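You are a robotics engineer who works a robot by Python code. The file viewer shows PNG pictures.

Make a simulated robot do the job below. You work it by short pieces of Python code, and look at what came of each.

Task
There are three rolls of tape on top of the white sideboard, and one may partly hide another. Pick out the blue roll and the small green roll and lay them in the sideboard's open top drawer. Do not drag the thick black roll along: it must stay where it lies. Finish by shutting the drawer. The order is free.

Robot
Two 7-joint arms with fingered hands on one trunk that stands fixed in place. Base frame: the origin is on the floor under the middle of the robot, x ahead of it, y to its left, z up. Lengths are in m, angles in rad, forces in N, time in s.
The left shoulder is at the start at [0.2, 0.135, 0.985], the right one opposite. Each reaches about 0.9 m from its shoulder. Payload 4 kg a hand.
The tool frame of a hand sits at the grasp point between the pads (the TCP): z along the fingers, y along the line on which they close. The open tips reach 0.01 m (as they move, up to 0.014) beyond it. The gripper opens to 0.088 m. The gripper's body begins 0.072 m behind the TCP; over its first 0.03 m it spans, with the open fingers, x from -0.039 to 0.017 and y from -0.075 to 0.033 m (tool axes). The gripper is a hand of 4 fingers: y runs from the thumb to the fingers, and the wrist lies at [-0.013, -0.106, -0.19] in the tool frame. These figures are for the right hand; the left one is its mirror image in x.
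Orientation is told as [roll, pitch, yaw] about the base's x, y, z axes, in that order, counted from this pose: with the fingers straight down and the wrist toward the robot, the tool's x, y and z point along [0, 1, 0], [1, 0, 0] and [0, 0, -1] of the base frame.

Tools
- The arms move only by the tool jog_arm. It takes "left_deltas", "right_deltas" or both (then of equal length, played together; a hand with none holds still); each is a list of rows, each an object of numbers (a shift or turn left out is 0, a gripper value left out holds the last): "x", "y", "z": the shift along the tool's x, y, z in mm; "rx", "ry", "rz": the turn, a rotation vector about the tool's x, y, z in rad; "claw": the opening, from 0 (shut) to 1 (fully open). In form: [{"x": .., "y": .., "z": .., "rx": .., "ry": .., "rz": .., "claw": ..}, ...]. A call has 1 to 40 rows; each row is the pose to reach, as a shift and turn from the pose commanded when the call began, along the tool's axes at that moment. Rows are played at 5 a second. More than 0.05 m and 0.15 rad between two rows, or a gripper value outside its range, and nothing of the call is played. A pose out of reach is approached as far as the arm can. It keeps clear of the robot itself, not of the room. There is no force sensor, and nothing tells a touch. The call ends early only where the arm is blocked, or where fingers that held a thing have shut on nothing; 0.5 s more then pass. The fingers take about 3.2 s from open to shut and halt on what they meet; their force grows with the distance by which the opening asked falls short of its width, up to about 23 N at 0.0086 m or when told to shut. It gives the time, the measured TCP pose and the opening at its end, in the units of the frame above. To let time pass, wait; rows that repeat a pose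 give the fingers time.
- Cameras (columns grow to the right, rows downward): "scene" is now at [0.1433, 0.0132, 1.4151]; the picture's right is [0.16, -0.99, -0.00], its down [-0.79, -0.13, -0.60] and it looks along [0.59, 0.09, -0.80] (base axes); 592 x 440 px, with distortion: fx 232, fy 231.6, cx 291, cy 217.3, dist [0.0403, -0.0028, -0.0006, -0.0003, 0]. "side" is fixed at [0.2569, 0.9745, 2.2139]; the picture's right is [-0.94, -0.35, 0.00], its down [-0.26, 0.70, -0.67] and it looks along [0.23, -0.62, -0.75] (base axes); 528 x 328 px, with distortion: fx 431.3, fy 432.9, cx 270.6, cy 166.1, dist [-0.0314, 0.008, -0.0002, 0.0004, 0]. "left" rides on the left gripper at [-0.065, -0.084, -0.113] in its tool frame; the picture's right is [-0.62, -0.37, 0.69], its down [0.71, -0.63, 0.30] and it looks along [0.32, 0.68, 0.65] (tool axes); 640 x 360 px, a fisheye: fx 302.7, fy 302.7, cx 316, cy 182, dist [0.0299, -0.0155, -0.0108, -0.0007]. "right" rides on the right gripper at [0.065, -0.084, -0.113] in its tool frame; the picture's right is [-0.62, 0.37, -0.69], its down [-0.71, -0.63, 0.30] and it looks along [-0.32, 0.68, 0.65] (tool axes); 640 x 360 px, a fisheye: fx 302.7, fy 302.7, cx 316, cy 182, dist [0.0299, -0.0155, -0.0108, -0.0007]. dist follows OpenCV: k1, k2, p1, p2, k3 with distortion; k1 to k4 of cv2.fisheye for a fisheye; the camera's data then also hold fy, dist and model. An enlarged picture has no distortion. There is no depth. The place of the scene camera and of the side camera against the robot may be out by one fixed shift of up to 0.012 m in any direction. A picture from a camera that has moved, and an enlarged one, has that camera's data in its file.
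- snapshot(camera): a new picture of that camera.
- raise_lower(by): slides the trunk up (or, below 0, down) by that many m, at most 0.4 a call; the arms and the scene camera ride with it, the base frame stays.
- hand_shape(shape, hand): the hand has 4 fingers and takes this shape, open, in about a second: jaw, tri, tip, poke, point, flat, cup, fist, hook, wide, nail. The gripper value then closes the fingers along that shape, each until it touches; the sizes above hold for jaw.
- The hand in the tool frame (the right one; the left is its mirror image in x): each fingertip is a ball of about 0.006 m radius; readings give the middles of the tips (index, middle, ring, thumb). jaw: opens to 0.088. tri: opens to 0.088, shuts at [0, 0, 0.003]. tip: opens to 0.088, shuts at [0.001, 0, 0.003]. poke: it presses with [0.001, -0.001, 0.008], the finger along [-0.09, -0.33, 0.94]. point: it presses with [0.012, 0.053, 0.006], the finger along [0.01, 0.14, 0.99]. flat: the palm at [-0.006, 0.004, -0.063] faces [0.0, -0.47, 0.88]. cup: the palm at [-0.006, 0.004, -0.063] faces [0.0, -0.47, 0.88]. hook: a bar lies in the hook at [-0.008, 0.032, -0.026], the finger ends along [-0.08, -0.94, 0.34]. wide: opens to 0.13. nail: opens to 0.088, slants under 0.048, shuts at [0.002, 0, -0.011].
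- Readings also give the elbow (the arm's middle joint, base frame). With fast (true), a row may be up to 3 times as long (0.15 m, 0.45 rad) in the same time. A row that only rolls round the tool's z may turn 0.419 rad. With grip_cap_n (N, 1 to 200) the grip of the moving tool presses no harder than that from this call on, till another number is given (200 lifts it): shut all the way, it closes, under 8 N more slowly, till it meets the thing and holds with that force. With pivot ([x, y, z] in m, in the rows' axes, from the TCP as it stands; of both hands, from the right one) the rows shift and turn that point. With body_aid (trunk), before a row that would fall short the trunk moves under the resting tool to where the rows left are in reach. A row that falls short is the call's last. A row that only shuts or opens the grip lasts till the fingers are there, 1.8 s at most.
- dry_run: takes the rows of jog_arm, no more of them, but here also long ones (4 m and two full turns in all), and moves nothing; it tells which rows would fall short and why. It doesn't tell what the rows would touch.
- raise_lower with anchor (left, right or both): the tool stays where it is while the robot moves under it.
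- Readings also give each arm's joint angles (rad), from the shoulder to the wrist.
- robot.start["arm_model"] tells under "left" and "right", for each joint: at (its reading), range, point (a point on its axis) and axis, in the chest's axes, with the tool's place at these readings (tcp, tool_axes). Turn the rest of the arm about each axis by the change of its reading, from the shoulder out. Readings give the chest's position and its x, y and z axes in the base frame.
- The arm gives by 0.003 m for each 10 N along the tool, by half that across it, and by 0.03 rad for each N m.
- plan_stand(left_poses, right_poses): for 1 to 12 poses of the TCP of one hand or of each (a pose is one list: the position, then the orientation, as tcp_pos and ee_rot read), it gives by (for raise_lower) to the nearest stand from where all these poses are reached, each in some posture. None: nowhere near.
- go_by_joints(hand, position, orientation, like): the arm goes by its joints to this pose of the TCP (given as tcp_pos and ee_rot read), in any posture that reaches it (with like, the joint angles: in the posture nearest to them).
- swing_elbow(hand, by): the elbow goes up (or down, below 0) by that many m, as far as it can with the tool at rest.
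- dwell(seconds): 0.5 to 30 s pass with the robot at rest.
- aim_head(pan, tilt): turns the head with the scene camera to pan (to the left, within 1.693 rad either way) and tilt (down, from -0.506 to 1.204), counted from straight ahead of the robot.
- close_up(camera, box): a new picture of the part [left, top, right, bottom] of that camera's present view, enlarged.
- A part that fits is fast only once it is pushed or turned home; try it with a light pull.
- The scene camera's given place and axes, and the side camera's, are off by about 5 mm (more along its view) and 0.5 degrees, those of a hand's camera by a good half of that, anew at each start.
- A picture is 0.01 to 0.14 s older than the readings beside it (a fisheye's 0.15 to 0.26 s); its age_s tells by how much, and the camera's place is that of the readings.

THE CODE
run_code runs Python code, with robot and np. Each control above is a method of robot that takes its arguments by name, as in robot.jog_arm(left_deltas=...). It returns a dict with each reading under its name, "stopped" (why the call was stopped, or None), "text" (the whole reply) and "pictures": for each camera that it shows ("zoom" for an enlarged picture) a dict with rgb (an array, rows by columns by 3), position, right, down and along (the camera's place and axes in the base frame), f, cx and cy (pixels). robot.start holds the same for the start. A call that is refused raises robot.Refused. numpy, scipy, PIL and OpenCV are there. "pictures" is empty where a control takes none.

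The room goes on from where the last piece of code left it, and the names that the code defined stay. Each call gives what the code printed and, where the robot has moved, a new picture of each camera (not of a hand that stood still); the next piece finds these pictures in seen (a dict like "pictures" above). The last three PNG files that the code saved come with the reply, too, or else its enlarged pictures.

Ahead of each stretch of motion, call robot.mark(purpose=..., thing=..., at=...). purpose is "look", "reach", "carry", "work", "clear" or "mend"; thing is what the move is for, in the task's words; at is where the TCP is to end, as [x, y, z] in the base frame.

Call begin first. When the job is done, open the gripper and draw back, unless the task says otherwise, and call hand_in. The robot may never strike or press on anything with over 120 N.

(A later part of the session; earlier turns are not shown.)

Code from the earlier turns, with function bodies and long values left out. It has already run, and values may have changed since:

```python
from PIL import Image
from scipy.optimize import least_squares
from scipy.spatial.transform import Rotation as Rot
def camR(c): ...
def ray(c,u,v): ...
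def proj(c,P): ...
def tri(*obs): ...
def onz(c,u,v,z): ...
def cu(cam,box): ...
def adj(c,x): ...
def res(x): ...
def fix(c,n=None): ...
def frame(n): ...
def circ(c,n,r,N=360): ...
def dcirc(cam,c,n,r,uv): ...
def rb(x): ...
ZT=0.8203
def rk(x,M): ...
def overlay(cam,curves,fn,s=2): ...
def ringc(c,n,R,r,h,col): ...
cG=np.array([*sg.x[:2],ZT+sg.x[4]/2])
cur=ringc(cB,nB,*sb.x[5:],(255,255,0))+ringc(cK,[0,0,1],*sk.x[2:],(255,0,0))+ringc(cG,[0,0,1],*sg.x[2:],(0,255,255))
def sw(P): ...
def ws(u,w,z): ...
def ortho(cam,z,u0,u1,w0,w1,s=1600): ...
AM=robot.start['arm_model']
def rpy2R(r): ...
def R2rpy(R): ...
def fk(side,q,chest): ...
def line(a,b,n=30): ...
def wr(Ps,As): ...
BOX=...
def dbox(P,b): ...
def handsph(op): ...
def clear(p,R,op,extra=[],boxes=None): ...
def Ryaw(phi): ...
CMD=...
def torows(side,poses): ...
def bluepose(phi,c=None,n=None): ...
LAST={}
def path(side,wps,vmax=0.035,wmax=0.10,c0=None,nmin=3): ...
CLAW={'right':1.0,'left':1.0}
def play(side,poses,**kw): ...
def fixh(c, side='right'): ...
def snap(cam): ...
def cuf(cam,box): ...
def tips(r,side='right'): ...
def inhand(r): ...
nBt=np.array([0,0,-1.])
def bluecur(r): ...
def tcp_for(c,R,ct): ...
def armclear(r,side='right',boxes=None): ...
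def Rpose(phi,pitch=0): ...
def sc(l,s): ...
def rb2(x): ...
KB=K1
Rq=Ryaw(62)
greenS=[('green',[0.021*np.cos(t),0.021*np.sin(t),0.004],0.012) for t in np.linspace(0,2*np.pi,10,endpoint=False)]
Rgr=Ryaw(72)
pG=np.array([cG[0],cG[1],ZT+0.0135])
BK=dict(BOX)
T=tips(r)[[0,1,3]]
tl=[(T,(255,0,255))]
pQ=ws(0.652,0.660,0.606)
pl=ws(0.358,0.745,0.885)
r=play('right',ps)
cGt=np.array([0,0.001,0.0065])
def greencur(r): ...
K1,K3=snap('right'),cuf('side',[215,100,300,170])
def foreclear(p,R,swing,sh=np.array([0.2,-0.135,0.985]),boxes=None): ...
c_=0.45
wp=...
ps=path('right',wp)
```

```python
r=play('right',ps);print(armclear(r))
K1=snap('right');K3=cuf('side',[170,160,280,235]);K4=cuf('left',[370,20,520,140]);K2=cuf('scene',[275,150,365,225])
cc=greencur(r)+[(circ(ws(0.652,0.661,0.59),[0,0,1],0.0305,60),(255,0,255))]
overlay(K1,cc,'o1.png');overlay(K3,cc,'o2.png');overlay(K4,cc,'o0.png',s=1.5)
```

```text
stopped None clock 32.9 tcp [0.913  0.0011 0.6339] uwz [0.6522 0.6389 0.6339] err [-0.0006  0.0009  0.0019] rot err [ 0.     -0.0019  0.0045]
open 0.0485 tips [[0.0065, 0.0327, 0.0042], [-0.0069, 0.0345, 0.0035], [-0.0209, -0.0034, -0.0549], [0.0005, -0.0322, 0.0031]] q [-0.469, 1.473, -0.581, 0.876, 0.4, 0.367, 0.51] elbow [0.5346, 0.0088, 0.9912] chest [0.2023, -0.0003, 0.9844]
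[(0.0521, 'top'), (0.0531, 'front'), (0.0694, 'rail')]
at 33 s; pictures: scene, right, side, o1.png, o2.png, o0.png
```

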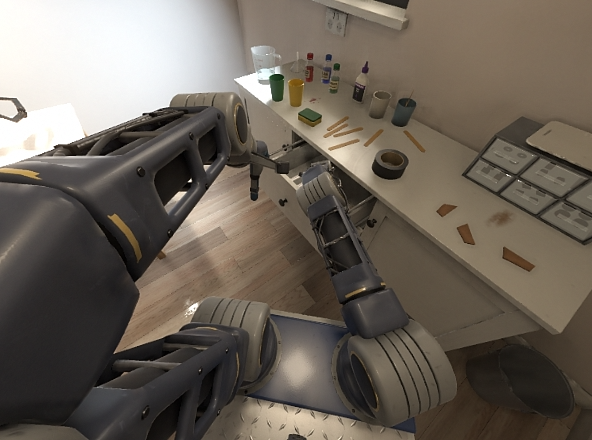

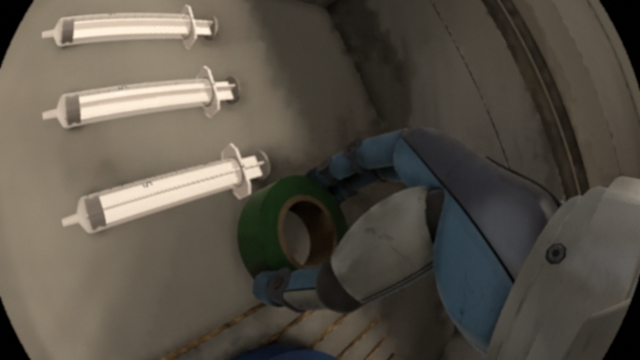

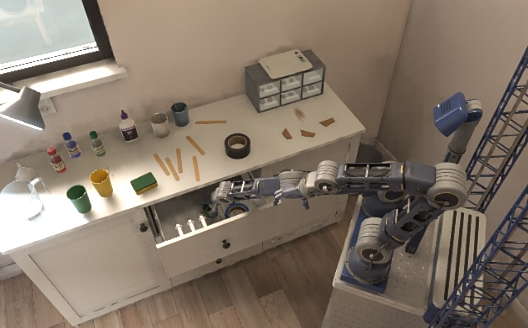

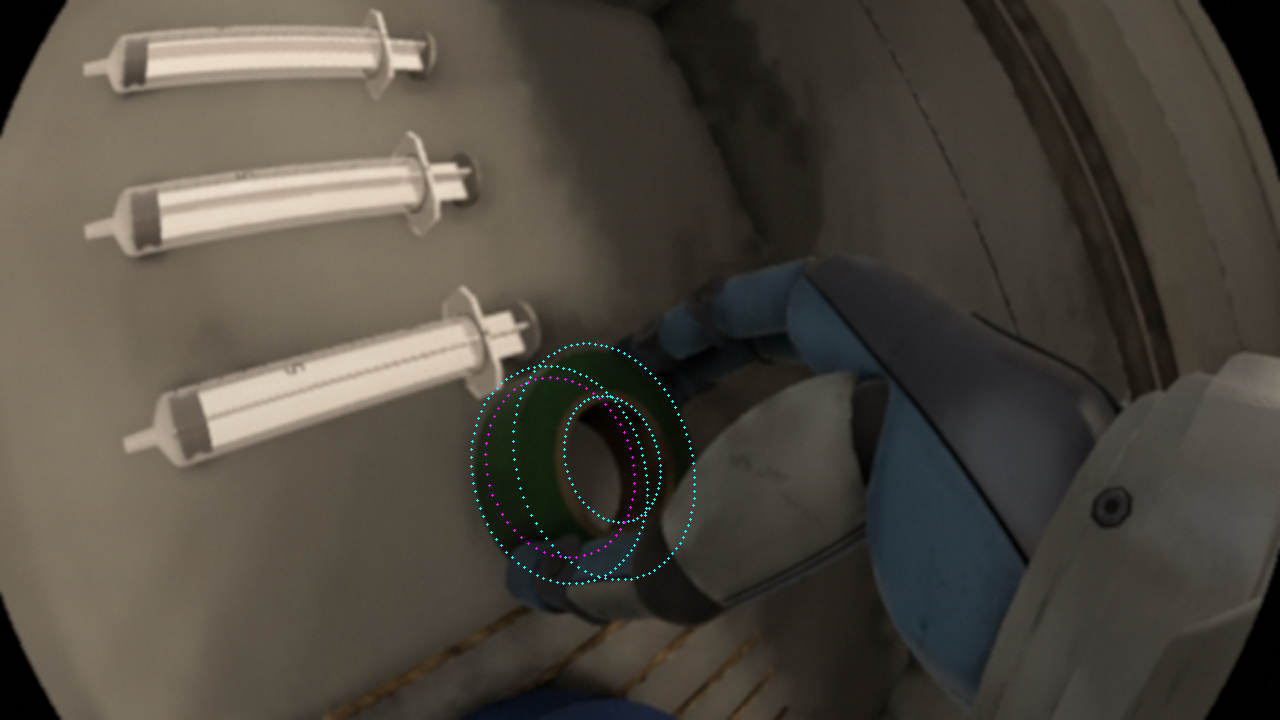

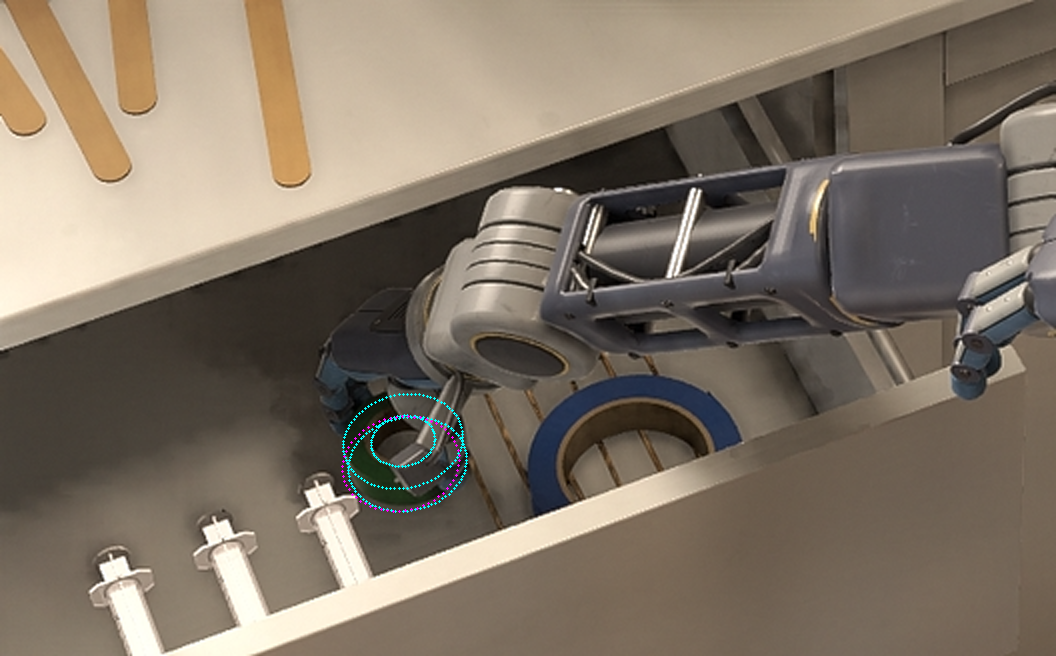

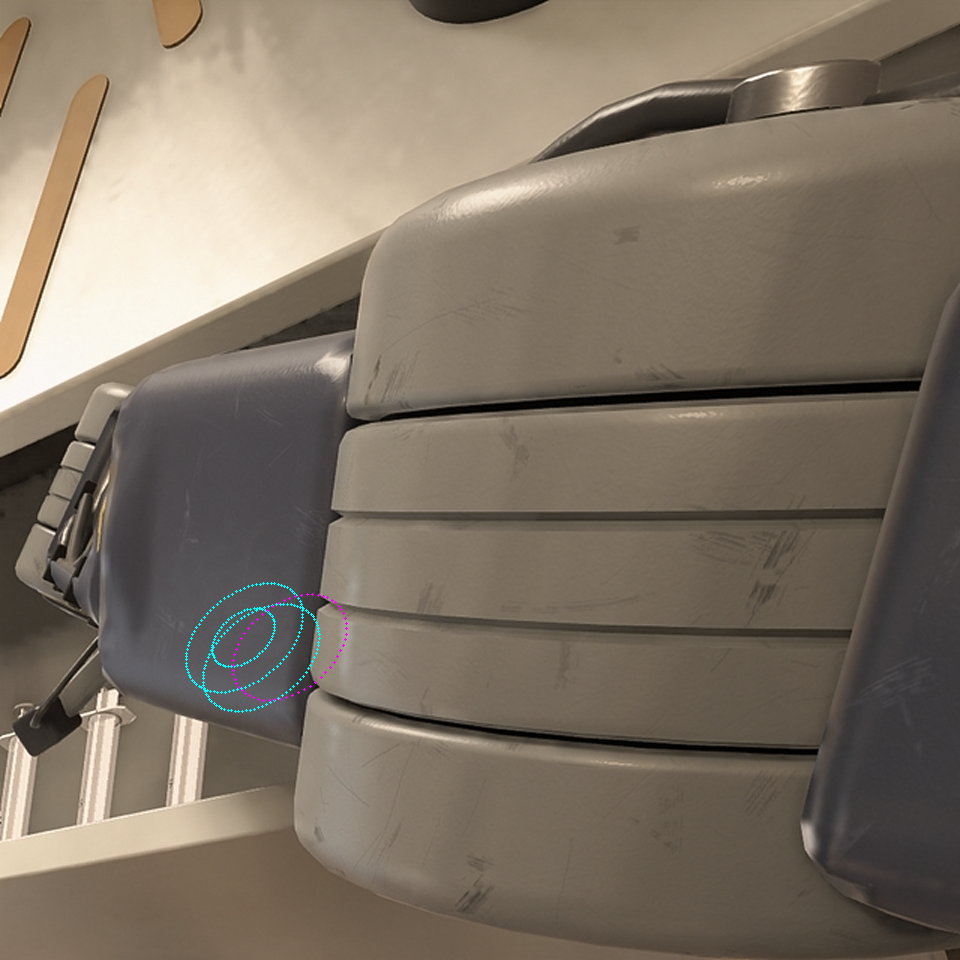

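```python
print('skewer',[sw(onz(K1,u,v,0.5915)) for u,v in sc([(330,717),(430,665),(520,613)],2)])
print('skewer side',[sw(onz(K3,u,v,0.5915)) for u,v in sc([(470,452),(498,526)],2)])
P,e=tri((K1,*sc([(482,397)],2)[0]),(KB,*sc([(646,267)],2)[0]),(K3,*sc([(357,505)],2)[0]));print('flange',sw(P),e,sw(onz(K1,*sc([(482,397)],2)[0],0.597)))
P,e=tri((K1,*sc([(125,444)],2)[0]),(KB,*sc([(439,81)],2)[0]));print('nozzle',sw(P),e)
print('pad',sw(onz(K1,*sc([(530,357)],2)[0],0.599)))
for w in (0.657,0.66,0.663): print(clear(ws(0.653,w,0.605),Ryaw(66),0.07,greenS)[:2],foreclear(ws(0.653,w,0.605),Ryaw(66),25))
```

```text
skewer [array([0.6189, 0.558 , 0.5915]), array([0.6182, 0.5895, 0.5915]), array([0.6179, 0.622 , 0.5915])]
skewer side [array([0.6167, 0.6515, 0.5915]), array([0.6191, 0.6011, 0.5915])]
flange [0.6822 0.6382 0.5938] [0.0005 0.0027 0.0031] [0.6816 0.6356 0.597 ]
nozzle [0.697  0.5352 0.5979] [0.0005 0.0005]
pad [0.6888 0.6567 0.599 ]
[(0.0264, 'top', 'l6'), (0.0346, 'rail', 'l6')] (0.032, 'front')
[(0.0237, 'top', 'l6'), (0.0316, 'rail', 'l6')] (0.031, 'front')
[(0.0211, 'top', 'l6'), (0.0287, 'rail', 'l6')] (0.031, 'front')
at 33 s; pictures: none, as the robot has not moved
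```

```python
pQ=ws(0.6535,0.661,0.604);Rq=Ryaw(66)
robot.mark(purpose='carry',thing='small green roll',at=list(map(float,pQ)))
ps=path('right',[(ws(0.653,0.657,0.621),Rpose(65,0.5),c_,0.011),(pQ,Rq,c_,0.008)])
print([clear(p,R,0.056,greenS)[0] for p,R,c in ps])
r=play('right',ps);print(armclear(r))
Image.fromarray(snap('right')['rgb']).save('o0.png')
if r['stopped'] is None:
    robot.mark(purpose='clear',thing='small green roll',at=list(map(float,ws(0.60,0.54,0.87))))
    r=play('right',[(pQ,Rq,0.80)])
K1=snap('right');K3=cuf('side',[170,160,280,235])
cc=ringc(ws(0.6535,0.662,0.5995),[0,0,1],0.0305,0.0163,0.019,(0,255,255))
overlay(K1,cc,'o1.png');overlay(K3,cc,'o2.png')
```

```text
[(0.0226, 'top', 'l7'), (0.0208, 'top', 'l7'), (0.0182, 'top', 'l6'), (0.0186, 'top', 'l6'), (0.0202, 'top', 'l6'), (0.0222, 'top', 'l6'), (0.0233, 'top', 'l6')]
stopped None clock 34.8 tcp [ 0.927  -0.0132  0.6057] uwz [0.6521 0.6589 0.6057] err [-0.0024  0.0005  0.0017] rot err [ 0.0037 -0.0015  0.0046]
open 0.0485 tips [[0.0065, 0.0327, 0.0042], [-0.0069, 0.0345, 0.0035], [-0.0209, -0.0034, -0.0549], [0.0005, -0.0322, 0.0031]] q [-0.443, 1.621, -0.703, 0.667, 0.398, 0.454, 0.681] elbow [0.5355, -0.0033, 0.9389] chest [0.2023, -0.0003, 0.9844]
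[(0.0213, 'front'), (0.0419, 'top'), (0.0559, 'rail')]
stopped None clock 36.1 tcp [ 0.927  -0.0132  0.606 ] uwz [0.6521 0.6589 0.606 ] err [-0.0024  0.0005  0.002 ] rot err [ 0.0037 -0.0015  0.0046]
open 0.0709 tips [[0.0065, 0.0409, 0.0045], [-0.007, 0.042, 0.0028], [-0.0208, -0.0059, -0.0472], [-0.0001, -0.0416, 0.0011]] q [-0.443, 1.621, -0.703, 0.668, 0.398, 0.454, 0.681] elbow [0.5355, -0.0033, 0.9389] chest [0.2023, -0.0003, 0.9844]
at 36 s; pictures: scene, right, side, o0.png, o1.png, o2.png
```

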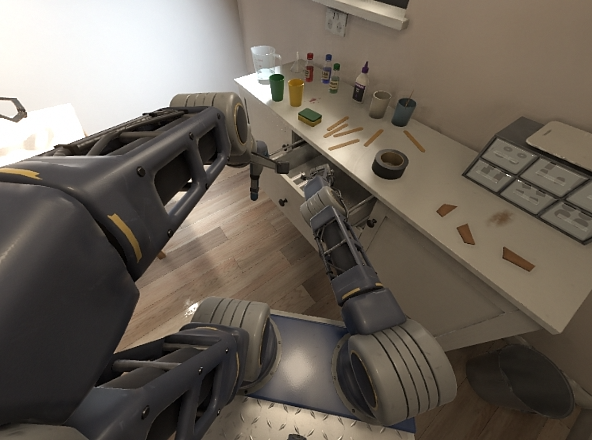

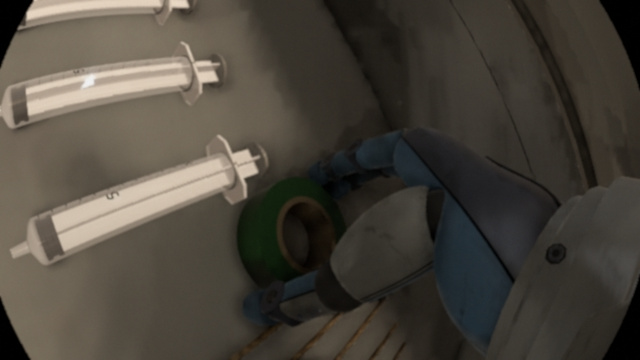

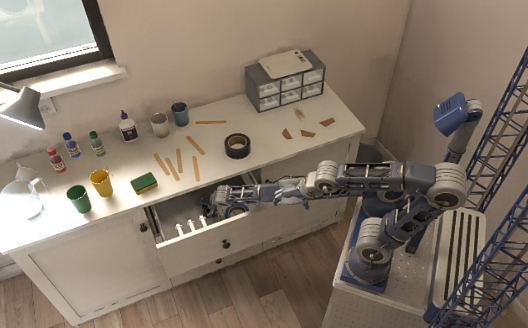

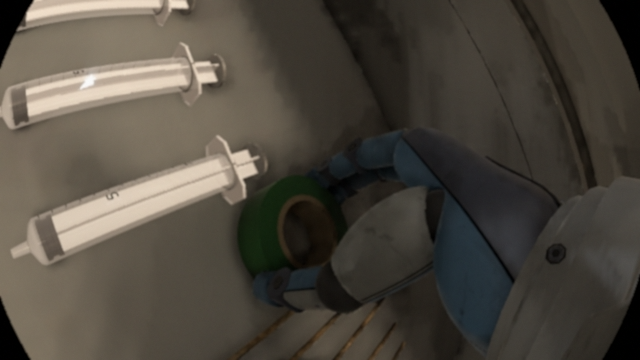

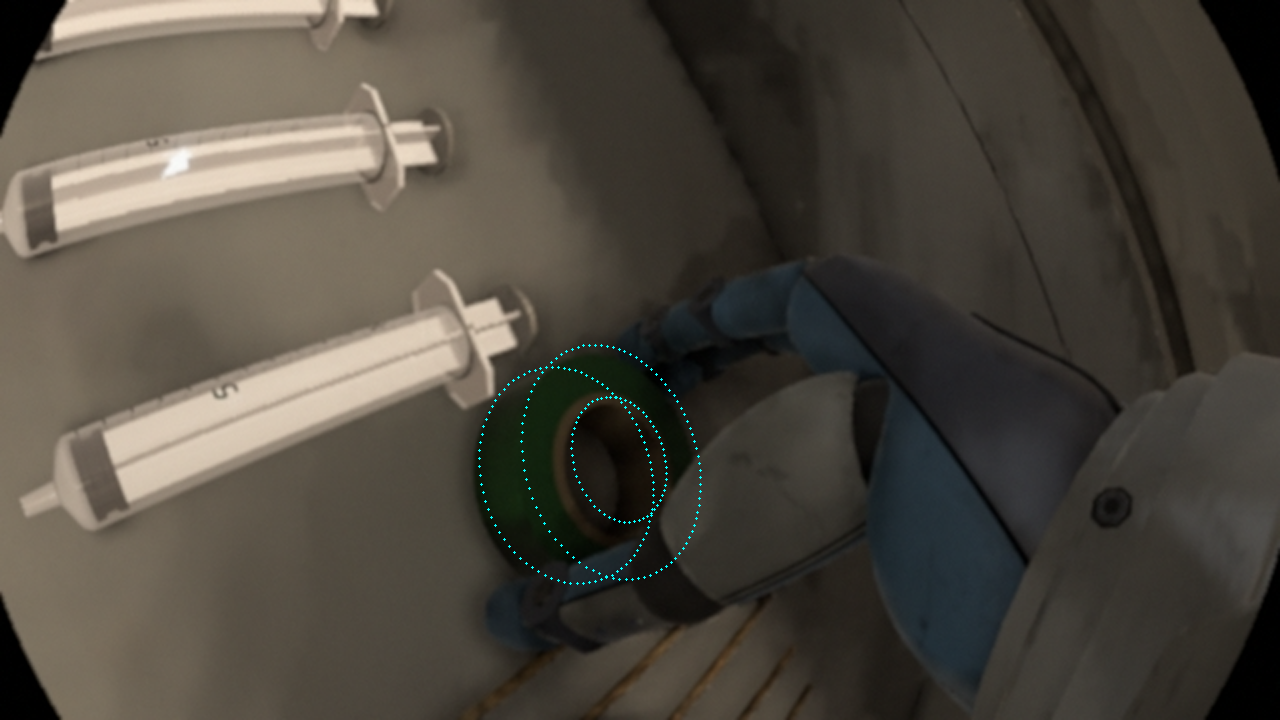

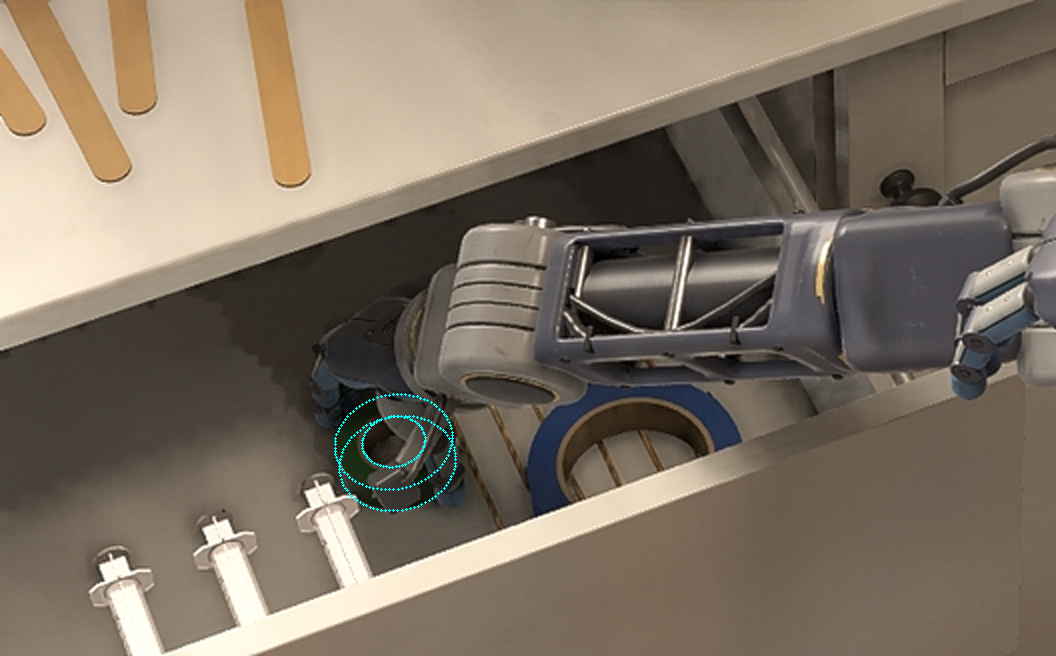

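```python
pRest=np.array([0.60,-0.22,1.0]);c2=0.80
robot.mark(purpose='clear',thing='small green roll',at=list(map(float,pRest)))
wp=[(ws(0.6535,0.658,0.623),Rq,c2,0.010),(ws(0.651,0.630,0.647),Rpose(60,3),c2,0.018),(ws(0.644,0.602,0.68),Rpose(52,5),c2,0.02),(ws(0.634,0.568,0.718),Rpose(48,3),c2,0.022),(ws(0.612,0.548,0.77),Ryaw(46),c2,0.03),(ws(0.555,0.550,0.87),Ryaw(45),c2,0.038),(pRest,Ryaw(45),c2,0.042)]
ps=path('right',wp)
cl=[(clear(p,R,0.071,boxes=BK)[0],foreclear(p,R,40)) for p,R,c in ps]
for (p,R,c),k in zip(ps,cl): print(sw(p),k)
d=robot.dry_run(right_deltas=torows('right',ps));print(d['text'])
if min(k[0][0] for k in cl)>0.016 and 'every row' in d['text']:
    r=play('right',ps)
    K2=cuf('scene',[255,115,405,275]);K3=cuf('side',[130,160,310,290]);K4=cuf('left',[270,0,570,210])
```

```text
[0.6535 0.6609 0.6064] ((0.0222, 'top', 'l6'), (0.024, 'front'))
[0.6535 0.6603 0.6125] ((0.0203, 'top', 'l6'), (0.029, 'front'))
[0.6535 0.6581 0.6228] ((0.0193, 'top', 'l6'), (0.039, 'front'))
[0.6527 0.6473 0.634 ] ((0.0185, 'top', 'l7'), (0.047, 'top'))
[0.6511 0.6307 0.6463] ((0.0233, 'top', 'l7'), (0.057, 'top'))
[0.6485 0.6179 0.6607] ((0.0259, 'rail', 'palm'), (0.066, 'front'))
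[0.6448 0.6051 0.6764] ((0.0206, 'front', 'cam'), (0.075, 'front'))
[0.6412 0.5906 0.6917] ((0.017, 'front', 'cam'), (0.078, 'front'))
[0.6371 0.5755 0.7074] ((0.0236, 'front', 'cam'), (0.083, 'front'))
[0.6307 0.5624 0.7275] ((0.0368, 'top', 'fing'), (0.095, 'front'))
[0.6194 0.5504 0.7541] ((0.0405, 'top', 'fing'), (0.116, 'front'))
[0.6054 0.5481 0.7842] ((0.0421, 'top', 'fing'), (0.144, 'front'))
[0.5884 0.5486 0.8201] ((0.0466, 'top', 'ftip'), (0.18, 'front'))
[0.5678 0.5494 0.8547] ((0.0534, 'top', 'ftip'), (0.215, 'front'))
[0.5437 0.5506 0.8808] ((0.0689, 'top', 'ftip'), (0.241, 'front'))
[0.5158 0.5524 0.9042] ((0.0864, 'top', 'ftip'), (0.264, 'front'))
[0.484  0.555  0.9264] ((0.1046, 'top', 'ftip'), (0.287, 'front'))
[0.4483 0.5584 0.9468] ((0.1222, 'top', 'ftip'), (0.309, 'front'))
[0.4088 0.5624 0.965 ] ((0.1311, 'black', 'ftip'), (0.328, 'top'))
[0.3656 0.5671 0.9804] ((0.1406, 'black', 'ftip'), (0.34, 'top'))
[0.3187 0.5723 0.9925] ((0.1606, 'black', 'ftip'), (0.35, 'top'))
[0.2873 0.5759 0.9981] ((0.1678, 'top', 'ftip'), (0.354, 'top'))
[0.2739 0.5774 1.    ] ((0.1695, 'top', 'ftip'), (0.355, 'top'))
every row is in reach
right fingertips at the last pose, as now bent (base frame): [[0.639, -0.213, 0.997], [0.639, -0.227, 0.999], [0.592, -0.241, 1.049], [0.556, -0.22, 1.0]]
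stopped None clock 41.1 tcp [ 0.5979 -0.2207  1.0014] uwz [0.2719 0.5764 1.0014] err [-0.0021 -0.0007  0.0014] rot err [ 0.     0.    -0.002]
open 0.0708 tips [[0.0065, 0.0409, 0.0045], [-0.007, 0.042, 0.0028], [-0.0208, -0.0059, -0.0472], [-0.0001, -0.0416, 0.0011]] q [0.023, -0.038, -0.291, 2.225, 0.494, 0.368, -0.714] elbow [0.2191, -0.1471, 1.3465] chest [0.2019, -0.0005, 0.9845]
at 41 s; pictures: scene, right, side, 092_zoom.png, 093_zoom.png, 094_zoom.png
```

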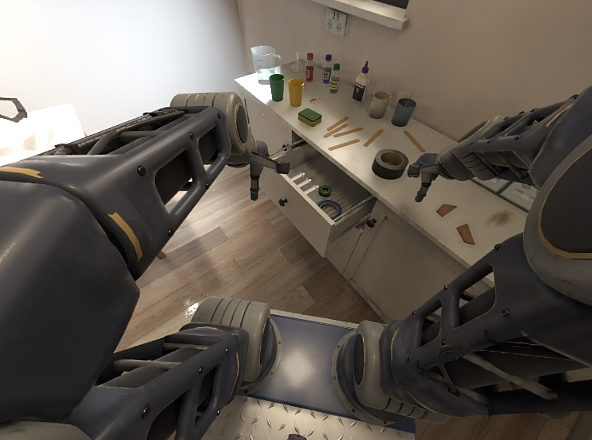

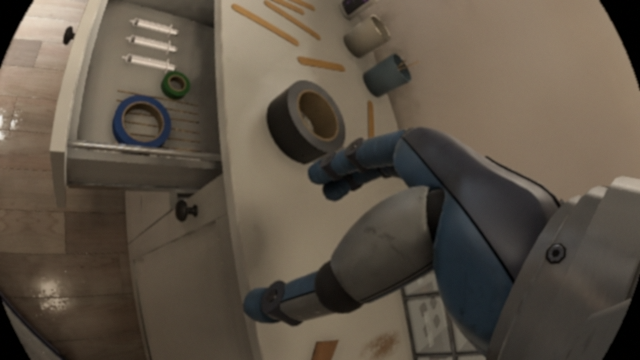

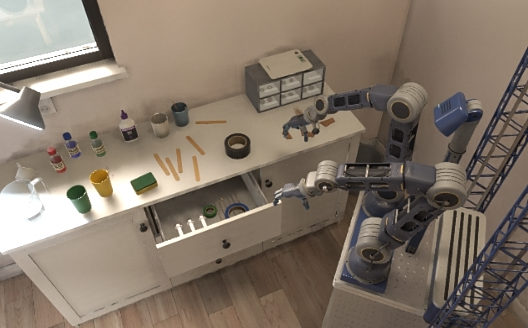

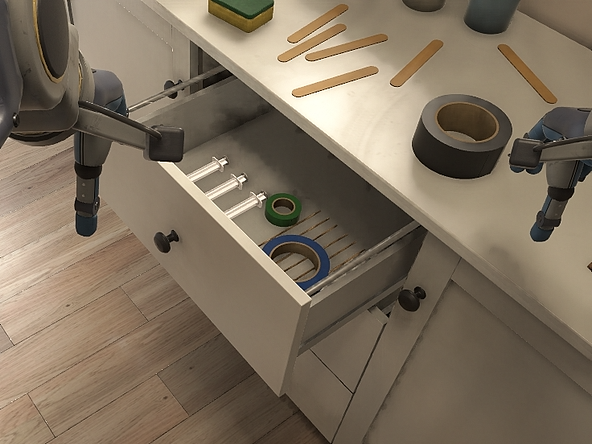

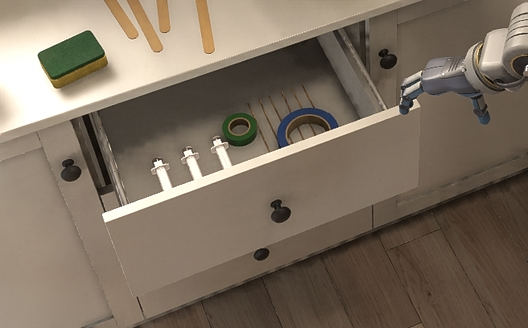

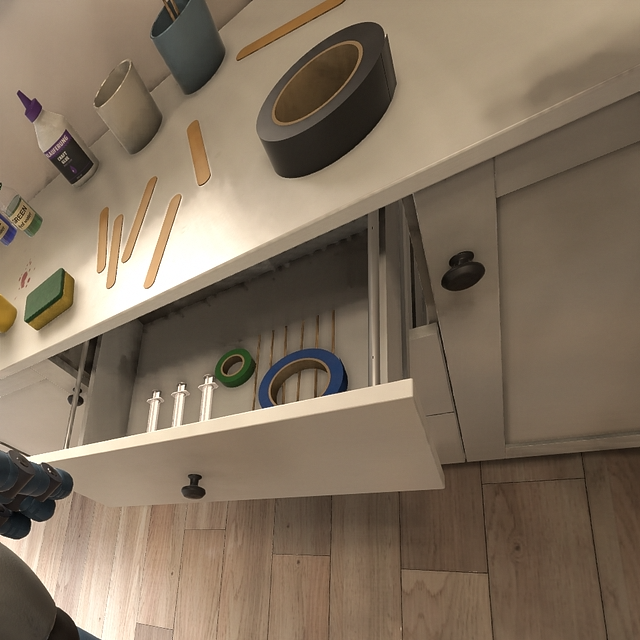

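```python
for o in ([(K2,354,393),(K4,456,412)],[(K2,386,323),(K4,439,334)],[(K2,452,279),(K4,496,198)]):
    P,e=tri(*o);print(sw(P),e)
def Rpush(phi,pitch):
    R=Ryaw(phi);return R@Rot.from_rotvec([-np.radians(pitch),0,0]).as_matrix()
Rp=Rpush(72,45);print(sw(Rp.T),R2rpy(Rp))
rl=LAST['r'];print(rl['left_tcp_pos'],CMD['left'][0])
uP,zP=0.585,0.69
wp=[(ws(0.54,0.325,0.82),Rpush(64,30),0.25,0.034),(ws(uP,0.395,zP+0.003),Rp,0.0,0.026),(ws(uP,0.415,zP),Rp,0.0,0.015)]
ps=path('left',wp);print(len(ps))
for p,R,c in ps: print(sw(p),round(c,2),sw(p+R@np.array([0.0126,-0.106,-0.19])),p+R@np.array([0.0126,-0.106,-0.19]))
print(robot.dry_run(left_deltas=torows('left',ps+[(ws(uP,w,zP),Rp,0) for w in (0.46,0.5,0.54,0.58,0.62,0.665)]))['text'])
```

```text
[0.3942 0.6583 0.3282] [0.0014 0.0014]
[0.3956 0.6633 0.557 ] [0.0034 0.0034]
[0.3383 0.6718 0.7332] [0.0006 0.0006]
[[ 0.9511 -0.309   0.    ]
 [ 0.2185  0.6725  0.7071]
 [ 0.2185  0.6725 -0.7071]] [ 0.     -0.7854 -0.4803]
[0.4925, 0.1471, 1.0701] [0.4923 0.1471 1.0703]
18
[0.4574 0.2424 1.0613] 0.98 [0.3896 0.1563 1.2497] [0.3874 0.1615 1.2497]
[0.4646 0.2483 1.0398] 0.92 [0.3948 0.1545 1.2237] [0.3899 0.1664 1.2237]
[0.4759 0.2578 1.0065] 0.83 [0.4035 0.152  1.1827] [0.3944 0.1742 1.1827]
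[0.4868 0.2676 0.9745] 0.74 [0.4125 0.1501 1.1422] [0.3995 0.1819 1.1422]
[0.4974 0.2776 0.9436] 0.65 [0.422  0.1488 1.1024] [0.4053 0.1895 1.1024]
[0.5075 0.2878 0.9139] 0.56 [0.4318 0.1481 1.0631] [0.4119 0.1969 1.0631]
[0.5173 0.2982 0.8856] 0.47 [0.4421 0.1481 1.0245] [0.4192 0.204  1.0245]
[0.5266 0.3088 0.8584] 0.38 [0.4527 0.1489 0.9868] [0.4273 0.2109 0.9868]
[0.5356 0.3195 0.8326] 0.3 [0.4637 0.1505 0.9499] [0.4363 0.2176 0.9499]
[0.5444 0.3304 0.8075] 0.23 [0.475 0.154 0.915] [0.4468 0.223  0.915 ]
[0.5542 0.3413 0.7806] 0.19 [0.4872 0.1592 0.8797] [0.4592 0.2278 0.8797]
[0.5642 0.3525 0.7535] 0.15 [0.4999 0.165  0.8441] [0.4723 0.2326 0.8441]
[0.5732 0.364  0.7288] 0.1 [0.512  0.1715 0.8106] [0.4855 0.2364 0.8106]
[0.5804 0.3759 0.7089] 0.06 [0.5223 0.1789 0.7818] [0.498  0.2383 0.7818]
[0.5844 0.3884 0.696 ] 0.02 [0.5299 0.1874 0.76  ] [0.5094 0.2376 0.76  ]
[0.585  0.4018 0.6914] 0.0 [0.5323 0.1989 0.7508] [0.5191 0.2311 0.7508]
[0.585  0.4111 0.6901] 0.0 [0.5323 0.2082 0.7495] [0.5256 0.2245 0.7495]
[0.585 0.415 0.69 ] 0.0 [0.5323 0.212  0.7494] [0.5284 0.2217 0.7494]
left hand would fall short: row 4, 5, 6, 7, 8, 9, 10, 11, 12, 13, 14, 15, 16, 17, 18, 19 (row 4: joint 4 at its end (1 is at the shoulder); short by 0.013 m and 0.035 rad; another posture of the arm reaches the last pose; with body_aid the robot looks for a place from which the rows are in reach)
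left fingertips at the last pose, as now bent (base frame): [[0.912, -0.087, 0.726], [0.919, -0.075, 0.726], [0.924, -0.062, 0.728], [0.851, -0.05, 0.656]]
at 41 s; pictures: scene, side
```

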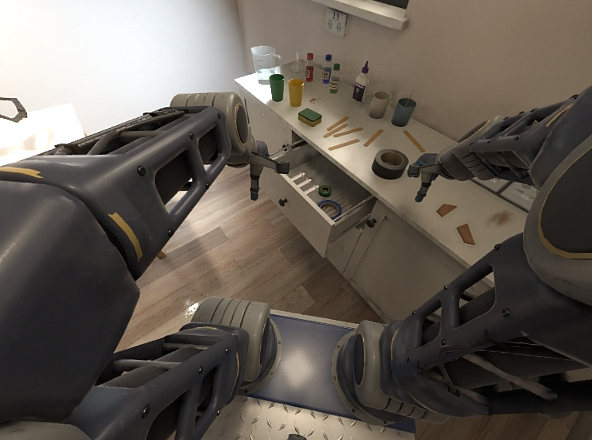

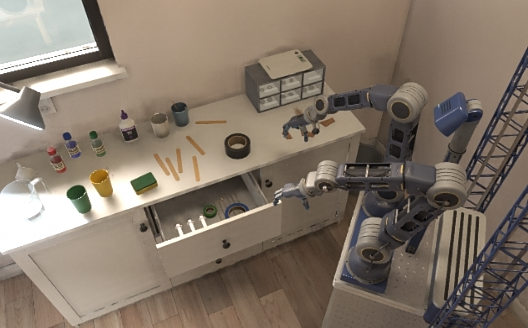

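```python
uP,zP=0.725,0.69
Rp=Rpush(75,45)
wp=[(ws(0.60,0.30,0.93),Rpush(57,18),0.55,0.038),(ws(0.70,0.36,0.76),Rpush(70,38),0.12,0.036),(ws(uP,0.400,zP+0.003),Rp,0.0,0.026),(ws(uP,0.418,zP),Rp,0.0,0.015)]
ps=path('left',wp);print(len(ps))
for p,R,c in ps: print(sw(p),round(c,2),sw(p+R@np.array([0.0126,-0.106,-0.19])),p+R@np.array([0.0126,-0.106,-0.19]))
print(robot.dry_run(left_deltas=torows('left',ps+[(ws(uP,w,zP),Rp,0) for w in (0.46,0.5,0.54,0.58,0.62,0.665)]))['text'])
cu('scene',[0,60,260,300]);
```

```text
18
[0.4621 0.2428 1.0643] 0.98 [0.3944 0.1571 1.2529] [0.3914 0.1643 1.2529]
[0.4808 0.2496 1.0496] 0.93 [0.411  0.1571 1.2342] [0.4033 0.1759 1.2342]
[0.5092 0.2604 1.0256] 0.85 [0.4368 0.1572 1.2033] [0.4218 0.1939 1.2033]
[0.5361 0.2712 1.0008] 0.77 [0.4618 0.1574 1.1712] [0.4398 0.2112 1.1712]
[0.5614 0.2819 0.9753] 0.69 [0.4857 0.1579 1.1378] [0.4572 0.2276 1.1378]
[0.5847 0.2925 0.949 ] 0.61 [0.5084 0.1586 1.1032] [0.4739 0.243  1.1032]
[0.606 0.303 0.922] 0.53 [0.5302 0.1592 1.0671] [0.4898 0.2579 1.0671]
[0.6266 0.3133 0.8927] 0.45 [0.5528 0.159  1.0277] [0.5058 0.2739 1.0277]
[0.6464 0.3233 0.8617] 0.38 [0.5752 0.1591 0.9861] [0.5219 0.2895 0.9861]
[0.6647 0.3334 0.8303] 0.3 [0.5969 0.1601 0.9437] [0.538  0.304  0.9437]
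[0.6809 0.3437 0.8001] 0.23 [0.6171 0.162  0.902 ] [0.5538 0.3168 0.902 ]
[0.6945 0.3545 0.7722] 0.16 [0.6353 0.1652 0.8624] [0.5691 0.3273 0.8624]
[0.7055 0.366  0.7468] 0.1 [0.6511 0.1709 0.8273] [0.5843 0.3342 0.8273]
[0.716  0.3782 0.7203] 0.06 [0.666  0.1789 0.7929] [0.6005 0.339  0.7929]
[0.7233 0.3911 0.6995] 0.03 [0.6781 0.1879 0.7642] [0.6155 0.341  0.7642]
[0.725  0.4047 0.6917] 0.0 [0.683  0.1993 0.7511] [0.627  0.3364 0.7511]
[0.725  0.4141 0.6902] 0.0 [0.683  0.2086 0.7496] [0.6335 0.3297 0.7496]
[0.725 0.418 0.69 ] 0.0 [0.683  0.2126 0.7494] [0.6362 0.3269 0.7494]
left hand would fall short: row 16, 17, 18, 19, 20, 21, 22, 23, 24 (row 16: joint 1, 2 at its end (1 is at the shoulder); short by 0.007 m and 0.017 rad; another posture of the arm reaches the last pose; with body_aid the robot looks for a place from which the rows are in reach)
left fingertips at the last pose, as now bent (base frame): [[1.01, 0.01, 0.726], [1.019, 0.021, 0.726], [1.024, 0.034, 0.728], [0.952, 0.05, 0.656]]
at 41 s; pictures: scene, side, 099_zoom.png
```

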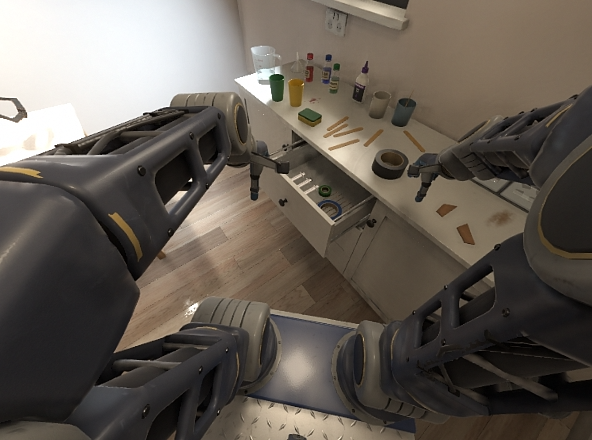

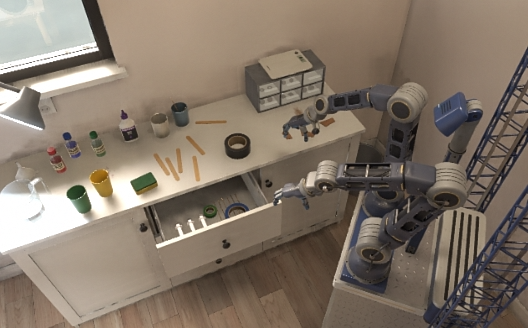

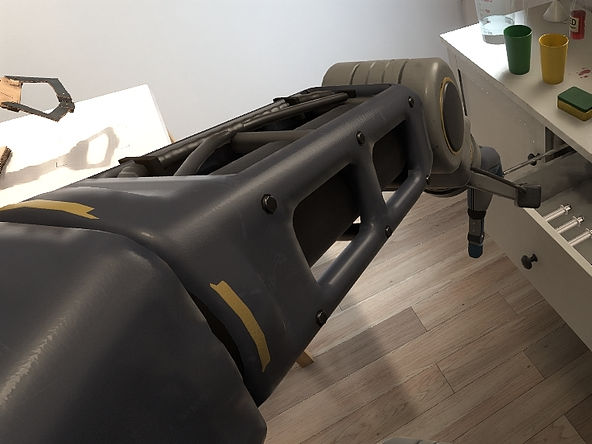

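```python
cands={}
for name,uP,zP,phi,pit in (('a',0.59,0.69,55,45),('b',0.59,0.69,65,45),('c',0.59,0.69,72,42),('d',0.59,0.66,65,42)):
    Rp=Rpush(phi,pit)
    wp=[(np.array([0.60,0.145,0.96]),Rpush(45,10),0.55,0.036),(np.array([0.665,0.145,0.78]),Rpush(45+(phi-45)*0.4,30),0.1,0.034),(ws(uP,0.402,zP+0.004),Rp,0.0,0.026),(ws(uP,0.418,zP),Rp,0.0,0.015)]
    ps=path('left',wp);cands[name]=(ps,uP,zP,Rp)
    print(name,len(ps),robot.dry_run(left_deltas=torows('left',ps+[(ws(uP,w,zP),Rp,0) for w in np.linspace(0.44,0.665,12)]))['text'])
for p,R,c in cands['b'][0]: print(sw(p),round(c,2),p+R@np.array([0.0126,-0.106,-0.19]))
```

```text
a 17 left hand would fall short: row 14, 15, 16, 17, 18, 19, 20, 21, 22, 23, 24, 25, 26, 27, 28, 29 (row 14: joint 1, 2 at its end (1 is at the shoulder); short by 0.015 m and 0.052 rad; another posture of the arm reaches the last pose; with body_aid the robot looks for a place from which the rows are in reach)
left fingertips at the last pose, as now bent (base frame): [[0.92, -0.074, 0.726], [0.924, -0.06, 0.726], [0.925, -0.046, 0.728], [0.852, -0.056, 0.656]]
b 17 left hand would fall short: row 15, 16, 17, 18, 19, 20, 21, 22, 23, 24, 25, 26, 27, 28, 29 (row 15: joint 1, 2 at its end (1 is at the shoulder); short by 0.013 m and 0.052 rad; another posture of the arm reaches the last pose; with body_aid the robot looks for a place from which the rows are in reach)
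left fingertips at the last pose, as now bent (base frame): [[0.918, -0.079, 0.726], [0.924, -0.067, 0.726], [0.927, -0.053, 0.728], [0.853, -0.05, 0.656]]
c 17 left hand would fall short: row 16, 17, 18, 19, 20, 21, 22, 23, 24, 25, 26, 27, 28, 29 (row 16: joint 1, 2 at its end (1 is at the shoulder); short by 0.006 m and 0.0 rad; another posture of the arm reaches the last pose; with body_aid the robot looks for a place from which the rows are in reach)
left fingertips at the last pose, as now bent (base frame): [[0.917, -0.084, 0.724], [0.924, -0.072, 0.724], [0.929, -0.059, 0.726], [0.853, -0.045, 0.658]]
d 18 left hand would fall short: row 15, 16, 17, 18, 19, 20, 21, 22, 23, 24, 25, 26, 27, 28, 29, 30 (row 15: joint 1, 2 at its end (1 is at the shoulder); short by 0.016 m and 0.035 rad; another posture of the arm reaches the last pose; with body_aid the robot looks for a place from which the rows are in reach)
left fingertips at the last pose, as now bent (base frame): [[0.919, -0.08, 0.694], [0.925, -0.067, 0.694], [0.928, -0.054, 0.696], [0.851, -0.049, 0.628]]
[0.4599 0.2457 1.0643] 0.97 [0.3924 0.1593 1.2533]
[0.473  0.2592 1.0494] 0.91 [0.4065 0.1591 1.2356]
[0.4926 0.2793 1.0248] 0.8 [0.4271 0.1588 1.2062]
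[0.51   0.2971 0.9988] 0.7 [0.4448 0.1587 1.1752]
[0.5246 0.3119 0.9717] 0.59 [0.4584 0.1587 1.1428]
[0.5361 0.3231 0.9429] 0.5 [0.4659 0.1614 1.1066]
[0.5462 0.3319 0.911 ] 0.42 [0.47   0.1666 1.0655]
[0.5553 0.3394 0.8773] 0.34 [0.473  0.1721 1.0221]
[0.5632 0.3463 0.8435] 0.27 [0.4756 0.1775 0.978 ]
[0.57   0.3535 0.8113] 0.19 [0.4783 0.1819 0.935 ]
[0.5756 0.3617 0.7822] 0.11 [0.4818 0.185  0.8947]
[0.5808 0.3712 0.7539] 0.08 [0.4874 0.1935 0.853 ]
[0.5857 0.3814 0.7255] 0.05 [0.4949 0.2019 0.8106]
[0.589  0.3925 0.7031] 0.02 [0.5036 0.2085 0.774 ]
[0.59   0.4049 0.6928] 0.0 [0.513  0.2097 0.7522]
[0.59   0.414  0.6903] 0.0 [0.5194 0.2032 0.7497]
[0.59  0.418 0.69 ] 0.0 [0.5222 0.2003 0.7494]
at 41 s; pictures: scene, side
```

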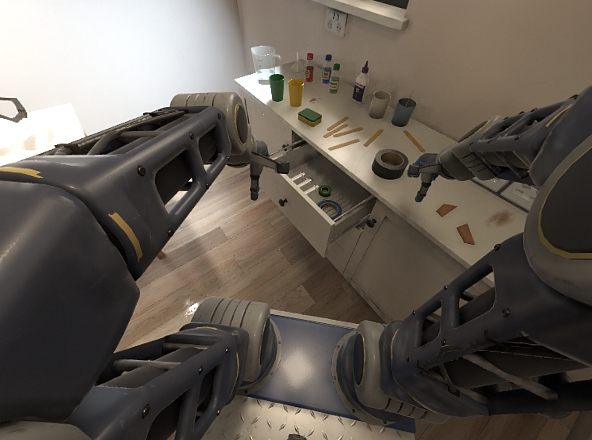

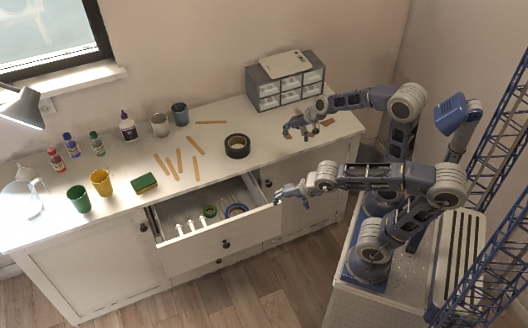

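```python
rl=LAST['r'];q0=np.array(rl['left_joint angles']);ch=np.array(rl['chest position'])
lo,hi=np.array(AM['left']['range']).T
def ik(side,p,R,qi,wq=0.002):
    def f(q):
        pp,RR_,_,_=fk(side,q,ch);return np.r_[pp-p,0.3*Rot.from_matrix(RR_@R.T).as_rotvec(),wq*(q-qi)]
    s=least_squares(f,qi,bounds=(lo,hi));return s.x,np.abs(s.fun[:6]).max()
uP,zP=0.59,0.69;Rp=Rpush(65,45)
q1,e=ik('left',ws(uP,0.38,zP),Rp,np.array([0.4,0.9,0,2.1,0,-1.5,0]));print(q1,e)
for t in np.linspace(0,1,9):
    p,R,Ps,As=fk('left',q0+(q1-q0)*t,ch);print(sw(p),sw(p+R@[0,0.056,0]),Ps[3])
for name,y1,ph1,x1,z1 in (('e',0.12,45,0.61,0.98),('f',0.10,45,0.61,0.98),('g',0.145,35,0.61,0.98),('h',0.145,45,0.66,1.0),('i',0.12,45,0.66,1.0),('j',0.12,45,0.68,0.97)):
    wp=[(np.array([x1,y1,z1]),Rpush(ph1,3),0.55,0.036),(np.array([0.68,0.14,0.80]),Rpush(50,26),0.1,0.034),(ws(uP,0.402,zP+0.004),Rp,0.0,0.026),(ws(uP,0.418,zP),Rp,0.0,0.015)]
    ps=path('left',wp);cands[name]=(ps,uP,zP,Rp)
    print(name,len(ps),robot.dry_run(left_deltas=torows('left',ps+[(ws(uP,w,zP),Rp,0) for w in np.linspace(0.44,0.665,12)]))['text'][:260])
```

```text
[ 0.2174  1.2411 -0.0836  2.1562 -0.6119 -1.6846 -0.0801] 9.29118588366512e-06
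[0.4533 0.2404 1.0716] [0.4932 0.2797 1.0716] [0.0712 0.1333 1.3232]
[0.5243 0.2726 1.0431] [0.5643 0.3116 1.0481] [0.1458 0.1342 1.343 ]
[0.584  0.303  1.0051] [0.6219 0.3431 1.015 ] [0.2228 0.1388 1.3466]
[0.6289 0.3317 0.9581] [0.663  0.3736 0.9726] [0.2985 0.1469 1.3337]
[0.6563 0.3572 0.9036] [0.6856 0.401  0.9225] [0.3693 0.1581 1.305 ]
[0.6647 0.3773 0.8449] [0.6889 0.422  0.8684] [0.432  0.1715 1.2617]
[0.6545 0.3893 0.7864] [0.6744 0.4332 0.815 ] [0.4837 0.186  1.2058]
[0.6282 0.3907 0.7333] [0.6453 0.4317 0.7674] [0.5219 0.2006 1.1399]
[0.59 0.38 0.69] [0.6067 0.4159 0.7296] [0.5451 0.2137 1.067 ]
e 18 every row is in reach
left fingertips at the last pose, as now bent (base frame): [[0.918, -0.079, 0.726], [0.924, -0.067, 0.726], [0.927, -0.053, 0.728], [0.853, -0.05, 0.656]]
f 18 every row is in reach
left fingertips at the last pose, as now bent (base frame): [[0.918, -0.079, 0.726], [0.924, -0.067, 0.726], [0.927, -0.053, 0.728], [0.853, -0.05, 0.656]]
g 18 every row is in reach
left fingertips at the last pose, as now bent (base frame): [[0.918, -0.079, 0.726], [0.924, -0.067, 0.726], [0.927, -0.053, 0.728], [0.853, -0.05, 0.656]]
h 19 every row is in reach
left fingertips at the last pose, as now bent (base frame): [[0.918, -0.079, 0.726], [0.924, -0.067, 0.726], [0.927, -0.053, 0.728], [0.853, -0.05, 0.656]]
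i 19 every row is in reach
left fingertips at the last pose, as now bent (base frame): [[0.918, -0.079, 0.726], [0.924, -0.067, 0.726], [0.927, -0.053, 0.728], [0.853, -0.05, 0.656]]
j 19 every row is in reach
left fingertips at the last pose, as now bent (base frame): [[0.918, -0.079, 0.726], [0.924, -0.067, 0.726], [0.927, -0.053, 0.728], [0.853, -0.05, 0.656]]
at 41 s; pictures: scene, side
```

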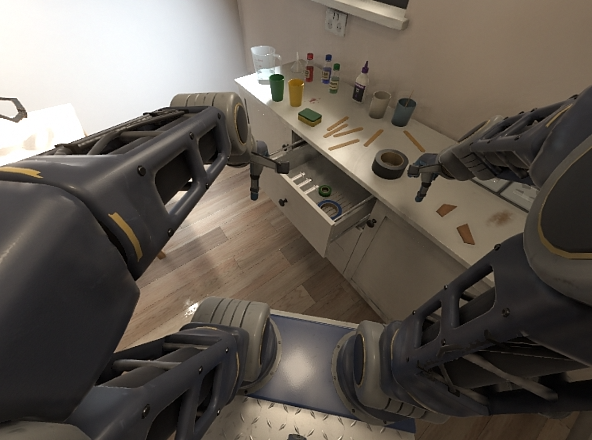

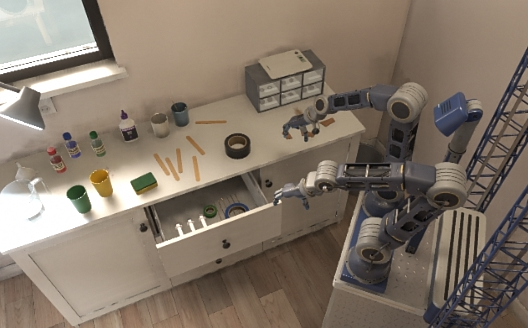

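```python
BL=dict(BOX);BL['knob']=([0.636,0.41,0.658],[0.674,0.445,0.697])
Mx=np.diag([-1,1,1.])
wp=[(np.array([0.635,0.130,0.99]),Rpush(45,3),0.62,0.036),(np.array([0.675,0.148,0.80]),Rpush(52,27),0.2,0.034),(ws(uP,0.402,zP+0.004),Rp,0.0,0.026),(ws(uP,0.418,zP),Rp,0.0,0.015)]
ps=path('left',wp)
cl=[clear(p,R@Mx,min(1,c+0.2)*0.088,boxes=BL)[0] for p,R,c in ps];print(cl)
d=robot.dry_run(left_deltas=torows('left',ps+[(ws(uP,w,zP),Rp,0) for w in np.linspace(0.44,0.665,12)]));print(d['text'])
if 'every row' in d['text'] and min(k[0] for k in cl[:-3])>0.015:
    robot.mark(purpose='reach',thing='top drawer',at=list(map(float,ws(uP,0.418,zP))))
    r=play('left',ps)
    K2=cuf('scene',[235,115,405,275]);K3=cuf('side',[130,160,330,300])
```

```text
[(0.3059, 'front', 'ftip'), (0.2891, 'front', 'ftip'), (0.2625, 'front', 'ftip'), (0.2373, 'front', 'ftip'), (0.2134, 'front', 'ftip'), (0.1912, 'front', 'ftip'), (0.1658, 'front', 'ftip'), (0.1358, 'front', 'ftip'), (0.1044, 'front', 'ftip'), (0.0758, 'front', 'ftip'), (0.0551, 'front', 'ftip'), (0.0456, 'front', 'ftip'), (0.041, 'front', 'ftip'), (0.0346, 'front', 'ftip'), (0.0181, 'knob', 'ftip'), (0.0102, 'knob', 'ftip'), (0.008, 'front', 'ftip'), (0.0039, 'front', 'ftip')]
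every row is in reach
left fingertips at the last pose, as now bent (base frame): [[0.918, -0.079, 0.726], [0.924, -0.067, 0.726], [0.927, -0.053, 0.728], [0.853, -0.05, 0.656]]
stopped None clock 46.6 tcp [0.7133 0.1138 0.6909] uwz [0.5887 0.4186 0.6909] err [-0.0005 -0.0014  0.0009] rot err [ 0.0004 -0.0029 -0.0025]
open 0.0 tips [[-0.0046, 0.0014, 0.0026], [0.0094, 0.0009, 0.0036], [0.0233, 0.0018, -0.0007], [0.0006, -0.0058, 0.0023]] q [1.033, 1.607, 0.82, 2.108, -0.791, -0.93, -0.916] elbow [0.409, 0.4301, 0.9479] chest [0.2019, 0.0003, 0.9853]
at 47 s; pictures: scene, left, side, 115_zoom.png, 116_zoom.png
```

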